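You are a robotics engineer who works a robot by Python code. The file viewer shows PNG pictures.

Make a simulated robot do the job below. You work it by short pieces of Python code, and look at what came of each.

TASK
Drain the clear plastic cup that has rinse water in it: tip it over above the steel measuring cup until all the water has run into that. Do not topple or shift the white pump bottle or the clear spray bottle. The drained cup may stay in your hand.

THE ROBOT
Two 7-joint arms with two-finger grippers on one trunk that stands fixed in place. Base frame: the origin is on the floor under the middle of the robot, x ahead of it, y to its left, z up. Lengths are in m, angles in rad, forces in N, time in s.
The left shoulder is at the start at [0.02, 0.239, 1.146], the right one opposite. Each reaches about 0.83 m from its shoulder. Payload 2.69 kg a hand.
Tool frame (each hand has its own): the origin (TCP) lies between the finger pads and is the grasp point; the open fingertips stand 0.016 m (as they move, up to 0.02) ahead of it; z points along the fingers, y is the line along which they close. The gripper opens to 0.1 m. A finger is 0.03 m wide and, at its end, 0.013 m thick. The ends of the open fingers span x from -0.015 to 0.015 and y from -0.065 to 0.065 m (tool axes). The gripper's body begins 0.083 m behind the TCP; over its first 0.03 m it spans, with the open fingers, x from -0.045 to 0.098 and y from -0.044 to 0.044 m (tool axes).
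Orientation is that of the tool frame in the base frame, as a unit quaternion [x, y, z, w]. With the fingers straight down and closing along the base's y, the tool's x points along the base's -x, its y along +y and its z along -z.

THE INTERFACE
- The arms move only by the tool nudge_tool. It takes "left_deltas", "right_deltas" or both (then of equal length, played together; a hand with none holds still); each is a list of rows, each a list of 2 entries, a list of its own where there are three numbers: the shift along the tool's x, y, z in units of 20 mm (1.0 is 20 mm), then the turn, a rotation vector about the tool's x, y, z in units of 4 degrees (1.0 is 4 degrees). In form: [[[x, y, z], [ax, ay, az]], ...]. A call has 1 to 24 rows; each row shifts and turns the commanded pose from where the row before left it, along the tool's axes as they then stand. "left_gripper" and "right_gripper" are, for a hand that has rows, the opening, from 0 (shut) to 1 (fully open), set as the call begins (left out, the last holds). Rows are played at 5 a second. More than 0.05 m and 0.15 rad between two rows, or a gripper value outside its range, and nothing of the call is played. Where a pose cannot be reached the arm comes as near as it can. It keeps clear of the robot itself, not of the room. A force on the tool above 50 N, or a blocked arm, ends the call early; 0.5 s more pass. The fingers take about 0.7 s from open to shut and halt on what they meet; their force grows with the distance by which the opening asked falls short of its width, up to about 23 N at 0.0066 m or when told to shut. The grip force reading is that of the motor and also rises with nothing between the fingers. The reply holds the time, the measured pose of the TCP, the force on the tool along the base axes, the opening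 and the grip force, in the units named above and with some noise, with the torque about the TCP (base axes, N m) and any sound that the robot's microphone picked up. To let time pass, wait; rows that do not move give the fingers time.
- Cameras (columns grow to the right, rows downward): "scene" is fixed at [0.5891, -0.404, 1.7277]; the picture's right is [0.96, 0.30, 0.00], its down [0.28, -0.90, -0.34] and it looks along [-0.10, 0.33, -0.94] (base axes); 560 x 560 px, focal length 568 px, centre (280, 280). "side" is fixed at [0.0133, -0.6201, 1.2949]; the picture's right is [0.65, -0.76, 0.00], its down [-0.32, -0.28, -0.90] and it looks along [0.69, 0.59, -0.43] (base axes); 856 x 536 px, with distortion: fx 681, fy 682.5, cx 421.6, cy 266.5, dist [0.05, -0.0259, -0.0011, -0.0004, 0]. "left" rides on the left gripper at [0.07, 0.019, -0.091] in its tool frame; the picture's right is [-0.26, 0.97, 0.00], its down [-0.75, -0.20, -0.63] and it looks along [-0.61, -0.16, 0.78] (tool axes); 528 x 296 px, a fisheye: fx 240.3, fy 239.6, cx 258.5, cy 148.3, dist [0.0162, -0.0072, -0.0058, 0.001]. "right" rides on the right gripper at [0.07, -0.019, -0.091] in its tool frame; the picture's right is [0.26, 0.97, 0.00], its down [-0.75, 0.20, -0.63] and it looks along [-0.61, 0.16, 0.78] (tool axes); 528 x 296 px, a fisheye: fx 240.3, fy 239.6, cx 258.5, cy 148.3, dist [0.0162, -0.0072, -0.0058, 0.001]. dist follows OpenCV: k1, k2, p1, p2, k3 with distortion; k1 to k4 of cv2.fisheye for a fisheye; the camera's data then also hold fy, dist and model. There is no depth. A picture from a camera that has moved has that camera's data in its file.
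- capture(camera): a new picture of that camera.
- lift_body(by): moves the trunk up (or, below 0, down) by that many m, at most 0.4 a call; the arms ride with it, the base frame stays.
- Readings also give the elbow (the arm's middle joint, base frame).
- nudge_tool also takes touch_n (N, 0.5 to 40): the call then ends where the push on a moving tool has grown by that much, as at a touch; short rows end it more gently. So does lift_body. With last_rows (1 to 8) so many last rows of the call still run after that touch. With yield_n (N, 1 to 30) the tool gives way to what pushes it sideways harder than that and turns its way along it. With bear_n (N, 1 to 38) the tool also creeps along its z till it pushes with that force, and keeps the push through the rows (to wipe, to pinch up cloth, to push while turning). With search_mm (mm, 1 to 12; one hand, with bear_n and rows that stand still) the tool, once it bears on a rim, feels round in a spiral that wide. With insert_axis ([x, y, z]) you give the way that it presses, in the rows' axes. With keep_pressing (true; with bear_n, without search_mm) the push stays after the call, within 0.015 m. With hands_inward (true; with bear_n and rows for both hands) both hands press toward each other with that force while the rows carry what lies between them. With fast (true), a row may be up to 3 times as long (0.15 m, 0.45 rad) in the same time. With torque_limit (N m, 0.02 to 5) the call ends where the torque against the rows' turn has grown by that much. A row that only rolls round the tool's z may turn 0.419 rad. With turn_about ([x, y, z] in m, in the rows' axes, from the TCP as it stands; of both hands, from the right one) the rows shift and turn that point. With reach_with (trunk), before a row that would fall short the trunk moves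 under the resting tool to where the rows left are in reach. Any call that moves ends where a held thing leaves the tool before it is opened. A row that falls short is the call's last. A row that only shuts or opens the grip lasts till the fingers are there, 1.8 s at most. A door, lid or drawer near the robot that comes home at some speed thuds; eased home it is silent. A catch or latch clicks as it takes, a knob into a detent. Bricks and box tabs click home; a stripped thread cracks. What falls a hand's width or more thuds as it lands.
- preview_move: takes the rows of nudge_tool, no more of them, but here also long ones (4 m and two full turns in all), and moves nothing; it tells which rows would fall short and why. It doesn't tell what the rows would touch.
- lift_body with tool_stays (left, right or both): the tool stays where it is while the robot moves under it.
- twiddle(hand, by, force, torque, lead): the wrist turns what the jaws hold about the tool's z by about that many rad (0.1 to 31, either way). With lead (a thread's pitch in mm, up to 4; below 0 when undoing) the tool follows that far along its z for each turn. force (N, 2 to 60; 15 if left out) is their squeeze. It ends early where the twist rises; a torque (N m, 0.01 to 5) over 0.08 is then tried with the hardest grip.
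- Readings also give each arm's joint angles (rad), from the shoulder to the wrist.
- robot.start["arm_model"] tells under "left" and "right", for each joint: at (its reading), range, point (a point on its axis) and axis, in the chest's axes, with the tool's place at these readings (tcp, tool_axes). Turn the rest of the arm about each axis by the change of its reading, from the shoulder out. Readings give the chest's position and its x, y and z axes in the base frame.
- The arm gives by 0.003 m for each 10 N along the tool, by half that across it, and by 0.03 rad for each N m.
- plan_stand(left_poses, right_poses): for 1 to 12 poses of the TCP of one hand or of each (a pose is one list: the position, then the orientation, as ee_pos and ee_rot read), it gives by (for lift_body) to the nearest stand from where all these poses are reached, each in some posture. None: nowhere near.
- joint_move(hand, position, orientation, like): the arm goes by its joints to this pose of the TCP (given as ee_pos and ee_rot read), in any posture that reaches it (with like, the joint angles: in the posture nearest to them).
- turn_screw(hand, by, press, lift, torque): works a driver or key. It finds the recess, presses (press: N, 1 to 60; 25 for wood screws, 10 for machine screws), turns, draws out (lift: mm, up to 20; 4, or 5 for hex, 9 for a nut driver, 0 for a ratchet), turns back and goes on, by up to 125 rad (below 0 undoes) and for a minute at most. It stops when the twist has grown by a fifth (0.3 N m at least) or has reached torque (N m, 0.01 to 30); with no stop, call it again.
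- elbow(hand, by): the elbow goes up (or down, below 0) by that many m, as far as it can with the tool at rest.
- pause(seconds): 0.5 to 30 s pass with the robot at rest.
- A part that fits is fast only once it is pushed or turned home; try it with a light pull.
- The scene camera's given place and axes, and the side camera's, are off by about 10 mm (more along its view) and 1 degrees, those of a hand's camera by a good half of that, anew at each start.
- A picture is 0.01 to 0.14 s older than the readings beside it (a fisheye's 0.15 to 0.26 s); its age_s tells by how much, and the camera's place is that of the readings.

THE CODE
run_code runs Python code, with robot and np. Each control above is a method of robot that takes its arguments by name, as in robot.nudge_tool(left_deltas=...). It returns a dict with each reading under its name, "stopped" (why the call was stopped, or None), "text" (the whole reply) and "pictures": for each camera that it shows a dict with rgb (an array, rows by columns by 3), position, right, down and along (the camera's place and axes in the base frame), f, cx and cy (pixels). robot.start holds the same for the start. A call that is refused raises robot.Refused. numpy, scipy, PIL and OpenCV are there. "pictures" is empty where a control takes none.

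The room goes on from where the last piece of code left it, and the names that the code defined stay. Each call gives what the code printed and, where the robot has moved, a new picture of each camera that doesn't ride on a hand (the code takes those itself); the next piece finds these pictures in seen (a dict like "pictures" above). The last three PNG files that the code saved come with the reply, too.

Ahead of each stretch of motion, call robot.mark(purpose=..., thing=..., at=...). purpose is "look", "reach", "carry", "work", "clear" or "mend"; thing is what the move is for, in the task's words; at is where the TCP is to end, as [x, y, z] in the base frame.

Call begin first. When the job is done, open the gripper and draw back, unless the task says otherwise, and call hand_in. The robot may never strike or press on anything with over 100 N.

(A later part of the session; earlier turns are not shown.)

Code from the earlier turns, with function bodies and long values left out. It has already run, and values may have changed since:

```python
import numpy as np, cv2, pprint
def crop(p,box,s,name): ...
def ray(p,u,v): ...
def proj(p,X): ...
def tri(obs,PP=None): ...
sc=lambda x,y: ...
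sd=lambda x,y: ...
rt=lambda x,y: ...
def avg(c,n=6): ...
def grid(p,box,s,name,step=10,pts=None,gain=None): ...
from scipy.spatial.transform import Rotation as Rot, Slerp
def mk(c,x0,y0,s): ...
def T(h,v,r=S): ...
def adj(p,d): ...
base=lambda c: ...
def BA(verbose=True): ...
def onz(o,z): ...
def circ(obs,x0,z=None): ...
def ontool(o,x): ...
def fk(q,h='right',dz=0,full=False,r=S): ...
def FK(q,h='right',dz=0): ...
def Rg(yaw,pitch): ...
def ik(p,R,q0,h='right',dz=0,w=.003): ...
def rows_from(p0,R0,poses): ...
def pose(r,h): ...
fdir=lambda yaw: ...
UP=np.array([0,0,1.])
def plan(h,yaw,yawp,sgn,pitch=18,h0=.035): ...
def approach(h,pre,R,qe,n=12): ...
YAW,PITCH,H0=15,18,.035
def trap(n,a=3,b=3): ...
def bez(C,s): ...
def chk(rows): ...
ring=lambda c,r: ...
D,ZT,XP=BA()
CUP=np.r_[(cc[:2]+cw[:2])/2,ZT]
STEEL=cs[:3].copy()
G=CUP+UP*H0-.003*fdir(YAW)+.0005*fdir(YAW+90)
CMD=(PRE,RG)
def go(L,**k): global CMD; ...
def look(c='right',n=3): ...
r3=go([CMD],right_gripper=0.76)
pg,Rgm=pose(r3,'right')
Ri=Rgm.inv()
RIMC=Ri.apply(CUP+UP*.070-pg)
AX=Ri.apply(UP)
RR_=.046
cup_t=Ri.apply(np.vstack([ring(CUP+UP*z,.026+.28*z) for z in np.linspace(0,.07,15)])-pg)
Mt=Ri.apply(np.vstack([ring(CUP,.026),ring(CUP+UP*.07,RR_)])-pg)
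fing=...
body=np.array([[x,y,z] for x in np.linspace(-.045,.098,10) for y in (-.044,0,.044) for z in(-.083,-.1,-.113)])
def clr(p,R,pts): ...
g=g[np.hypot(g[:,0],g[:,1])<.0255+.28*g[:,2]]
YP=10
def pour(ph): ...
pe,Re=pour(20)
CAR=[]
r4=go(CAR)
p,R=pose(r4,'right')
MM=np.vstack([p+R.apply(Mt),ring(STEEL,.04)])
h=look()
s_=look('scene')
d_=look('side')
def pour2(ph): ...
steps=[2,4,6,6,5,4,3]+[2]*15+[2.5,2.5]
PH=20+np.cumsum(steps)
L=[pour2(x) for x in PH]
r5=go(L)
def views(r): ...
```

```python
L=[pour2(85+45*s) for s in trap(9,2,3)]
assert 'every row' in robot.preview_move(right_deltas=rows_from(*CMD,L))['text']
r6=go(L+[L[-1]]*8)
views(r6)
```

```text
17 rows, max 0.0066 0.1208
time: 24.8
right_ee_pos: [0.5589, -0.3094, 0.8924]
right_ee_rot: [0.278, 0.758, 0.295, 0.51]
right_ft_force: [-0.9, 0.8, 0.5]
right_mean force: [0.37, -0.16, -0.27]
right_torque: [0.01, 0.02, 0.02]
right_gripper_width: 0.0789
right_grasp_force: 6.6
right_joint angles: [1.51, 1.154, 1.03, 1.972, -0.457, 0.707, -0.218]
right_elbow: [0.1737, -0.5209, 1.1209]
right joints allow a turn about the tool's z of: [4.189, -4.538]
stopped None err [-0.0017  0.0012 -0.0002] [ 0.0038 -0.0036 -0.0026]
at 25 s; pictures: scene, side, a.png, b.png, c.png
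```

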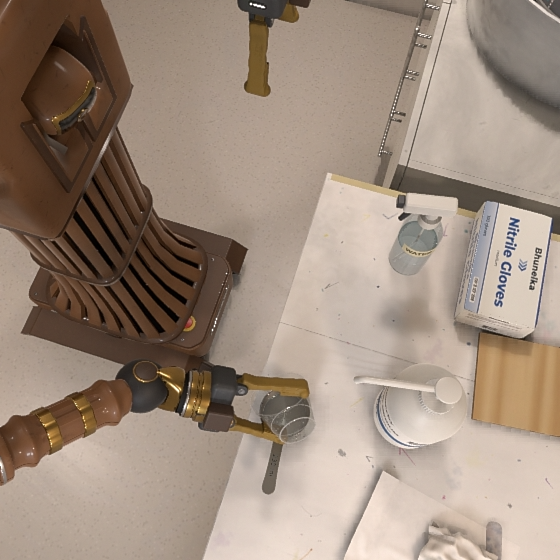

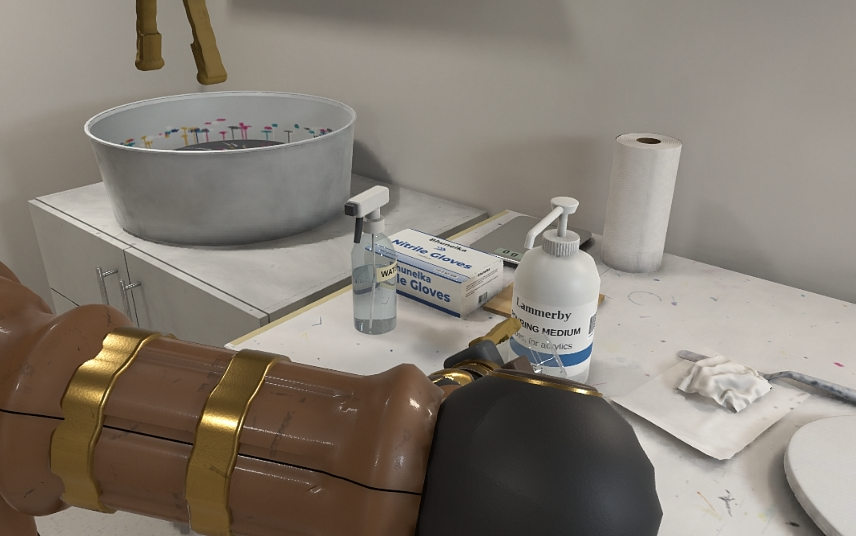

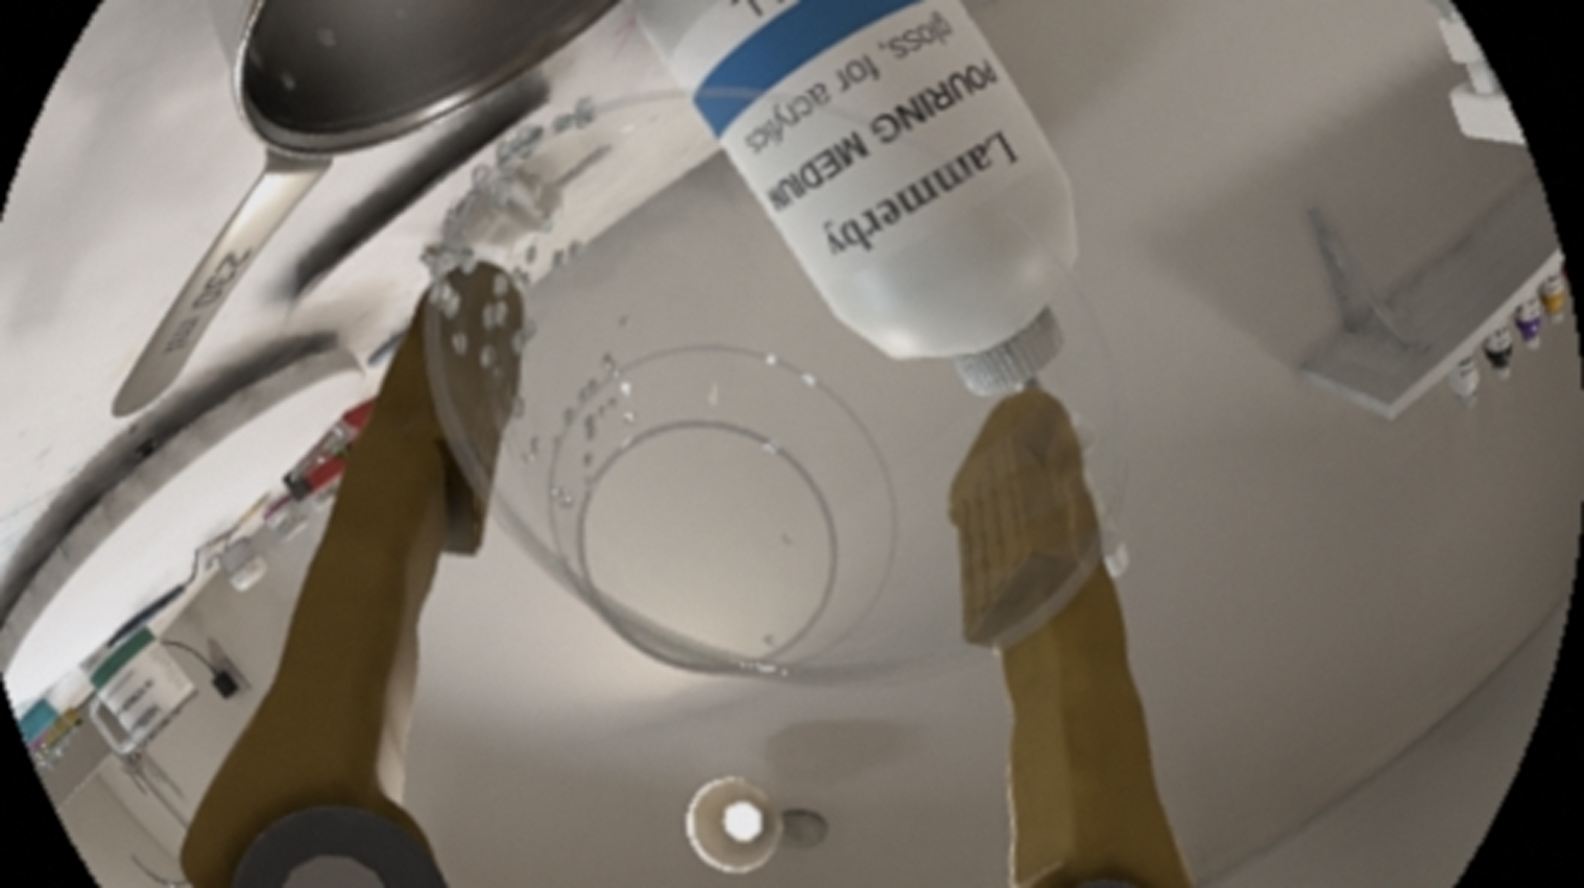

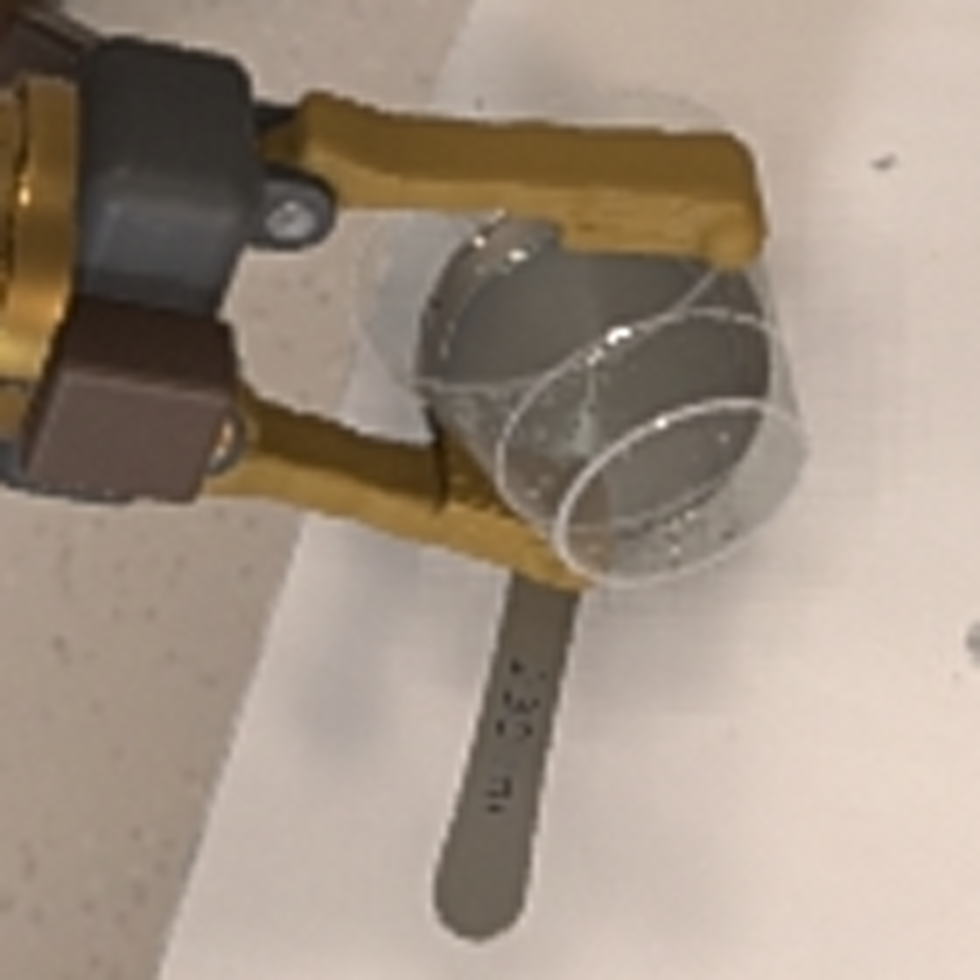

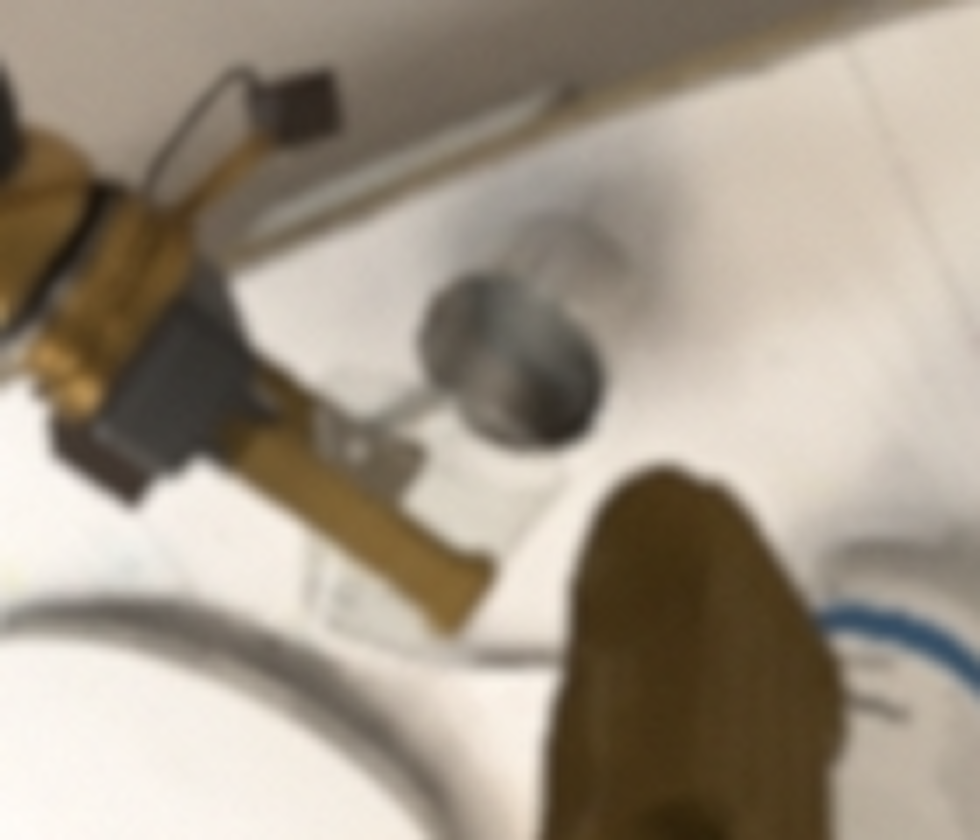

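```python
r7=robot.pause(seconds=2.5);print(r7['time'],r7['right_gripper_width'],r7['right_grasp_force'])
h=look('right',1);grid(h,(0,0,528,296),3,'a.png')
```

```text
27.3 0.0789 7.0
at 27 s; pictures: scene, side, a.png
```

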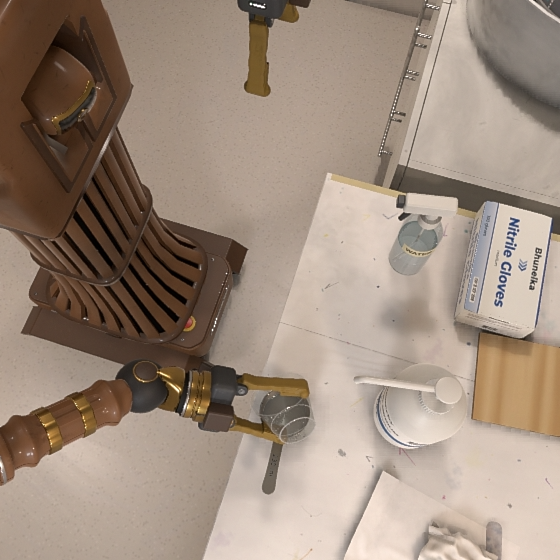

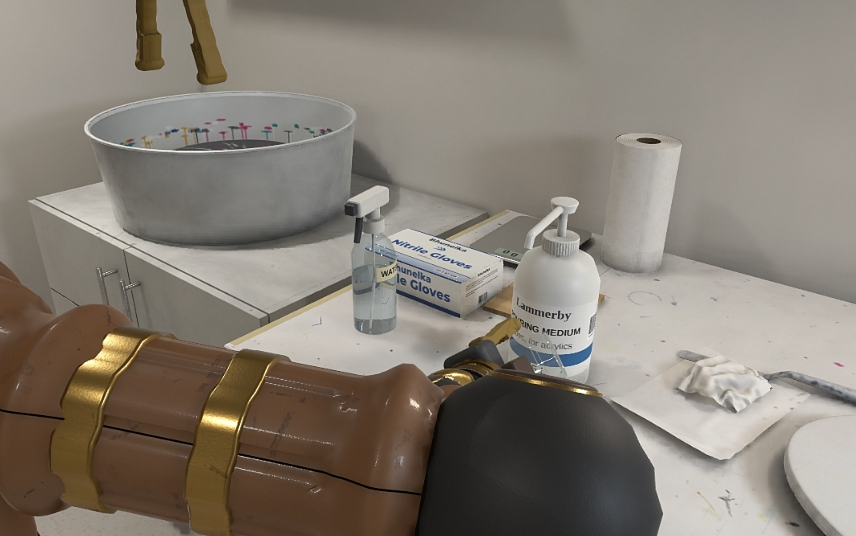

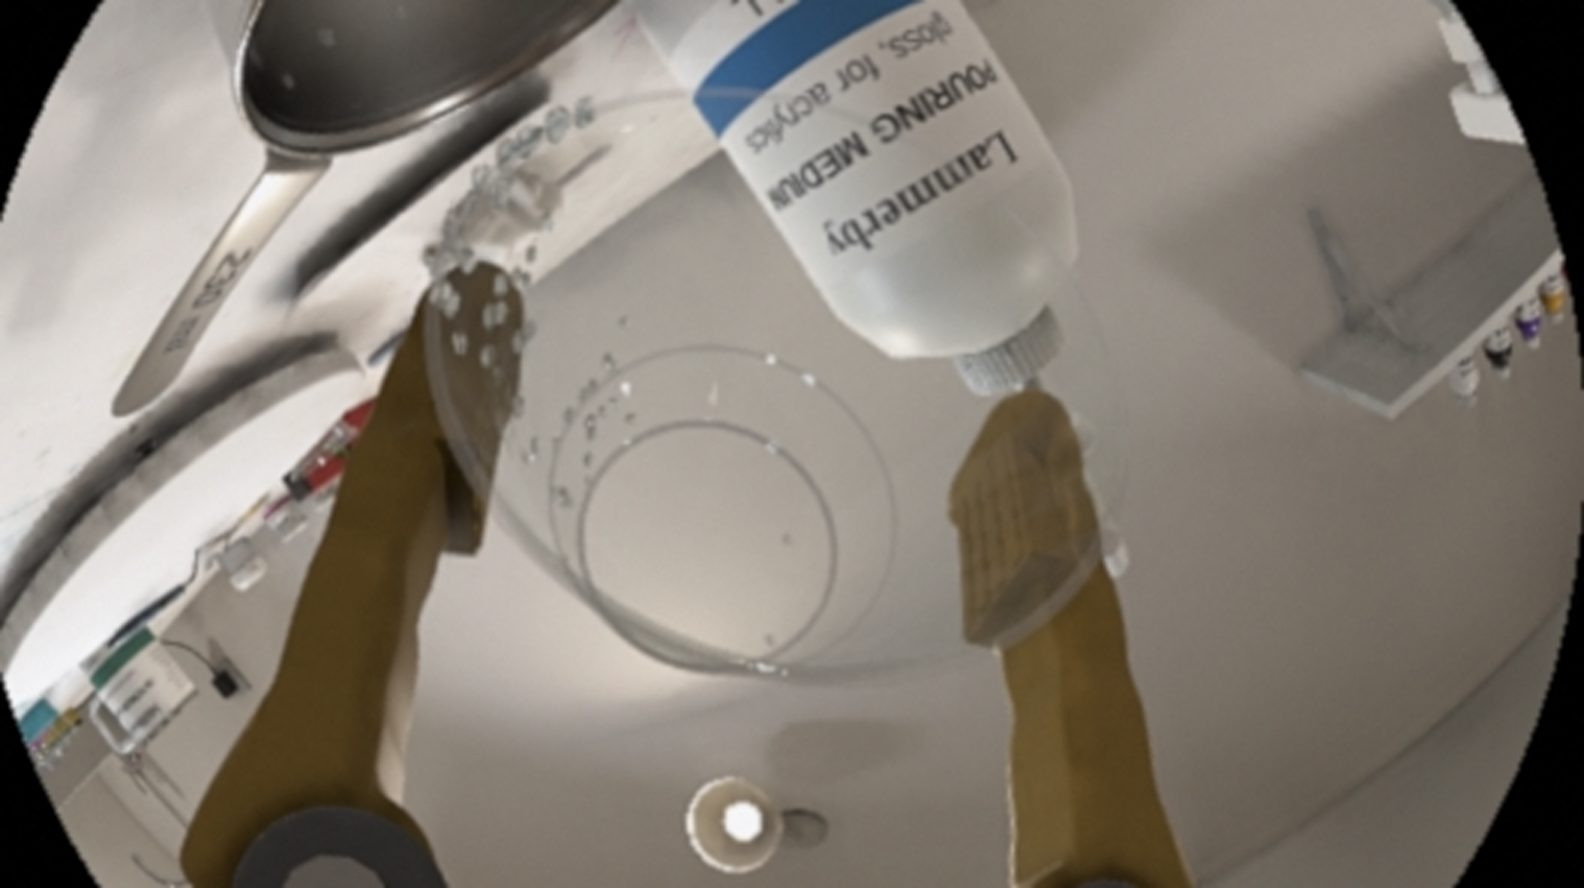

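```python
L=[]
for s in trap(20,3,4):
    ph=130*(1-s);p,_=pour2(max(ph,45));R=Rg(YP,PITCH)*Rot.from_rotvec([0,0,-np.radians(ph)])
    u=np.clip((s-.45)/.55,0,1)
    L.append((p+UP*.06*s-fdir(YP)*.08*u**1.7,R))
print(min(clr(p,R,np.vstack([cup_t,fing])) for p,R in L))
assert 'every row' in robot.preview_move(right_deltas=rows_from(*CMD,L))['text']
robot.mark(purpose='clear',thing='drained clear plastic cup',at=L[-1][0].round(4).tolist())
r8=go(L)
h=look('right',2);grid(h,(0,0,528,296),3,'a.png')
s_=look('scene');grid(s_,(240,180,480,500),4,'b.png',pts=proj(s_,np.vstack([ring(STEEL,.04),XP['pumptop'],XP['nozzle'],XP['spray'],XP['handle']])))
```

```text
0.02335399413186412
20 rows, max 0.0125 0.1375
time: 32.6
right_ee_pos: [0.4918, -0.3799, 0.9428]
right_ee_rot: [0.805, 0.071, 0.587, -0.053]
right_ft_force: [-0.7, -0.7, 0.9]
right_torque: [0.01, -0.02, -0.01]
right_gripper_width: 0.0789
right_grasp_force: 7.0
right_joint angles: [1.134, 1.559, 1.538, 2.168, -0.384, 0.468, 1.834]
right_elbow: [0.0517, -0.5627, 1.1274]
right joints allow a turn about the tool's z of: [1.222, -4.887]
stopped None err [-0.0014  0.0011 -0.0003] [ 0.0026 -0.0032  0.0028]
at 33 s; pictures: scene, side, a.png, b.png
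```

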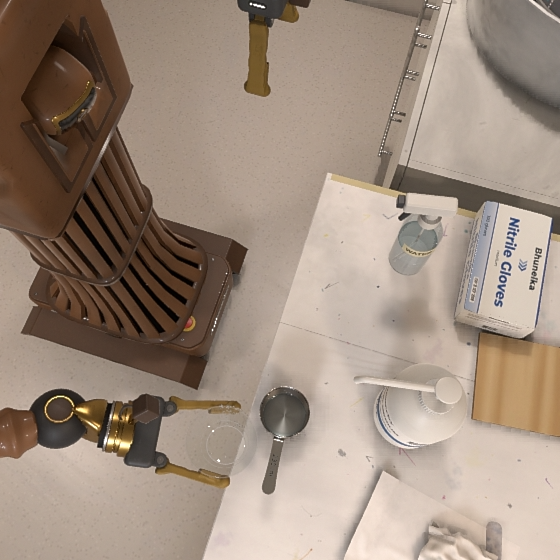

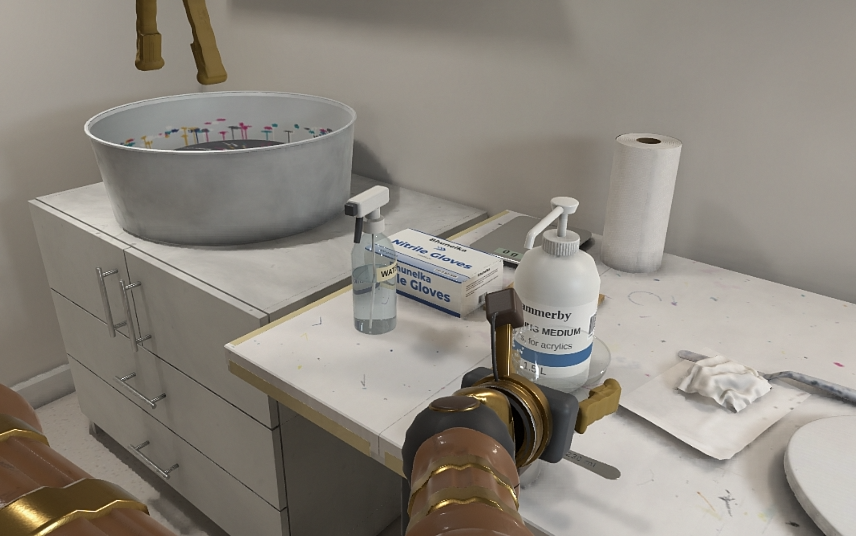

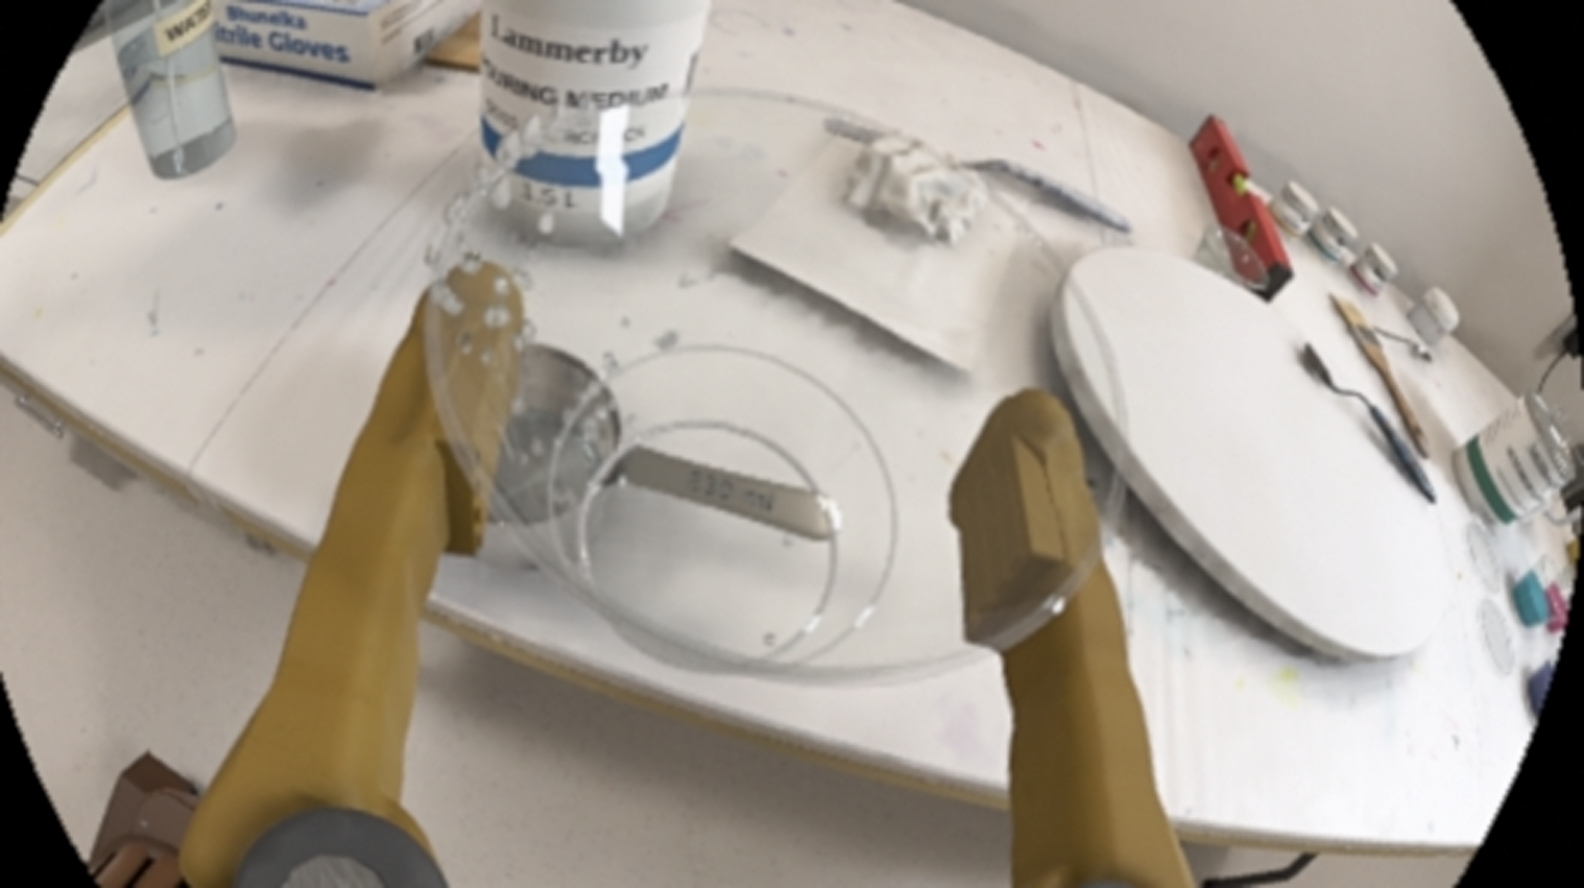

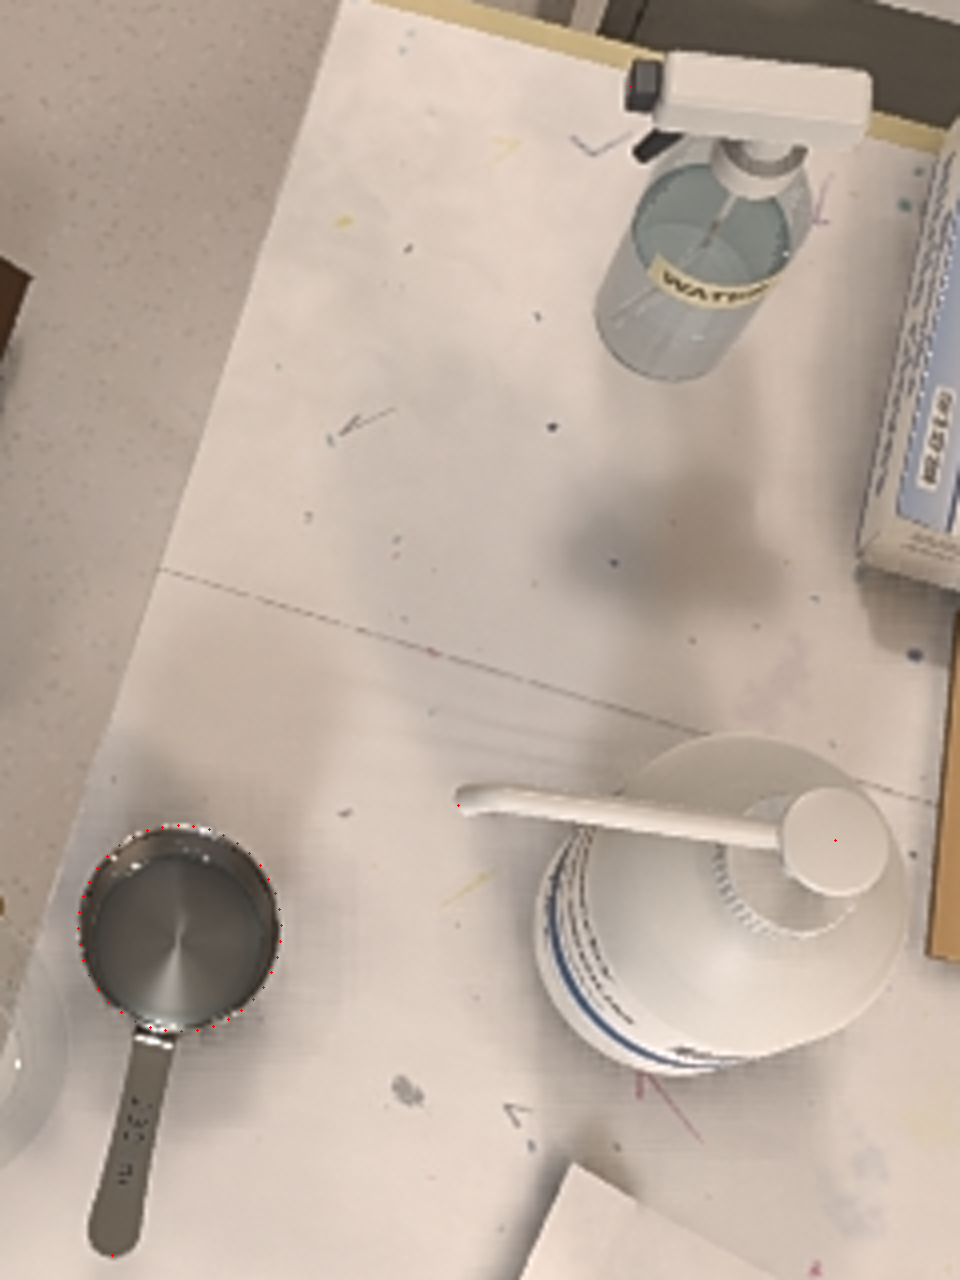

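Request:
hand_in()

```text
Handed in.
```

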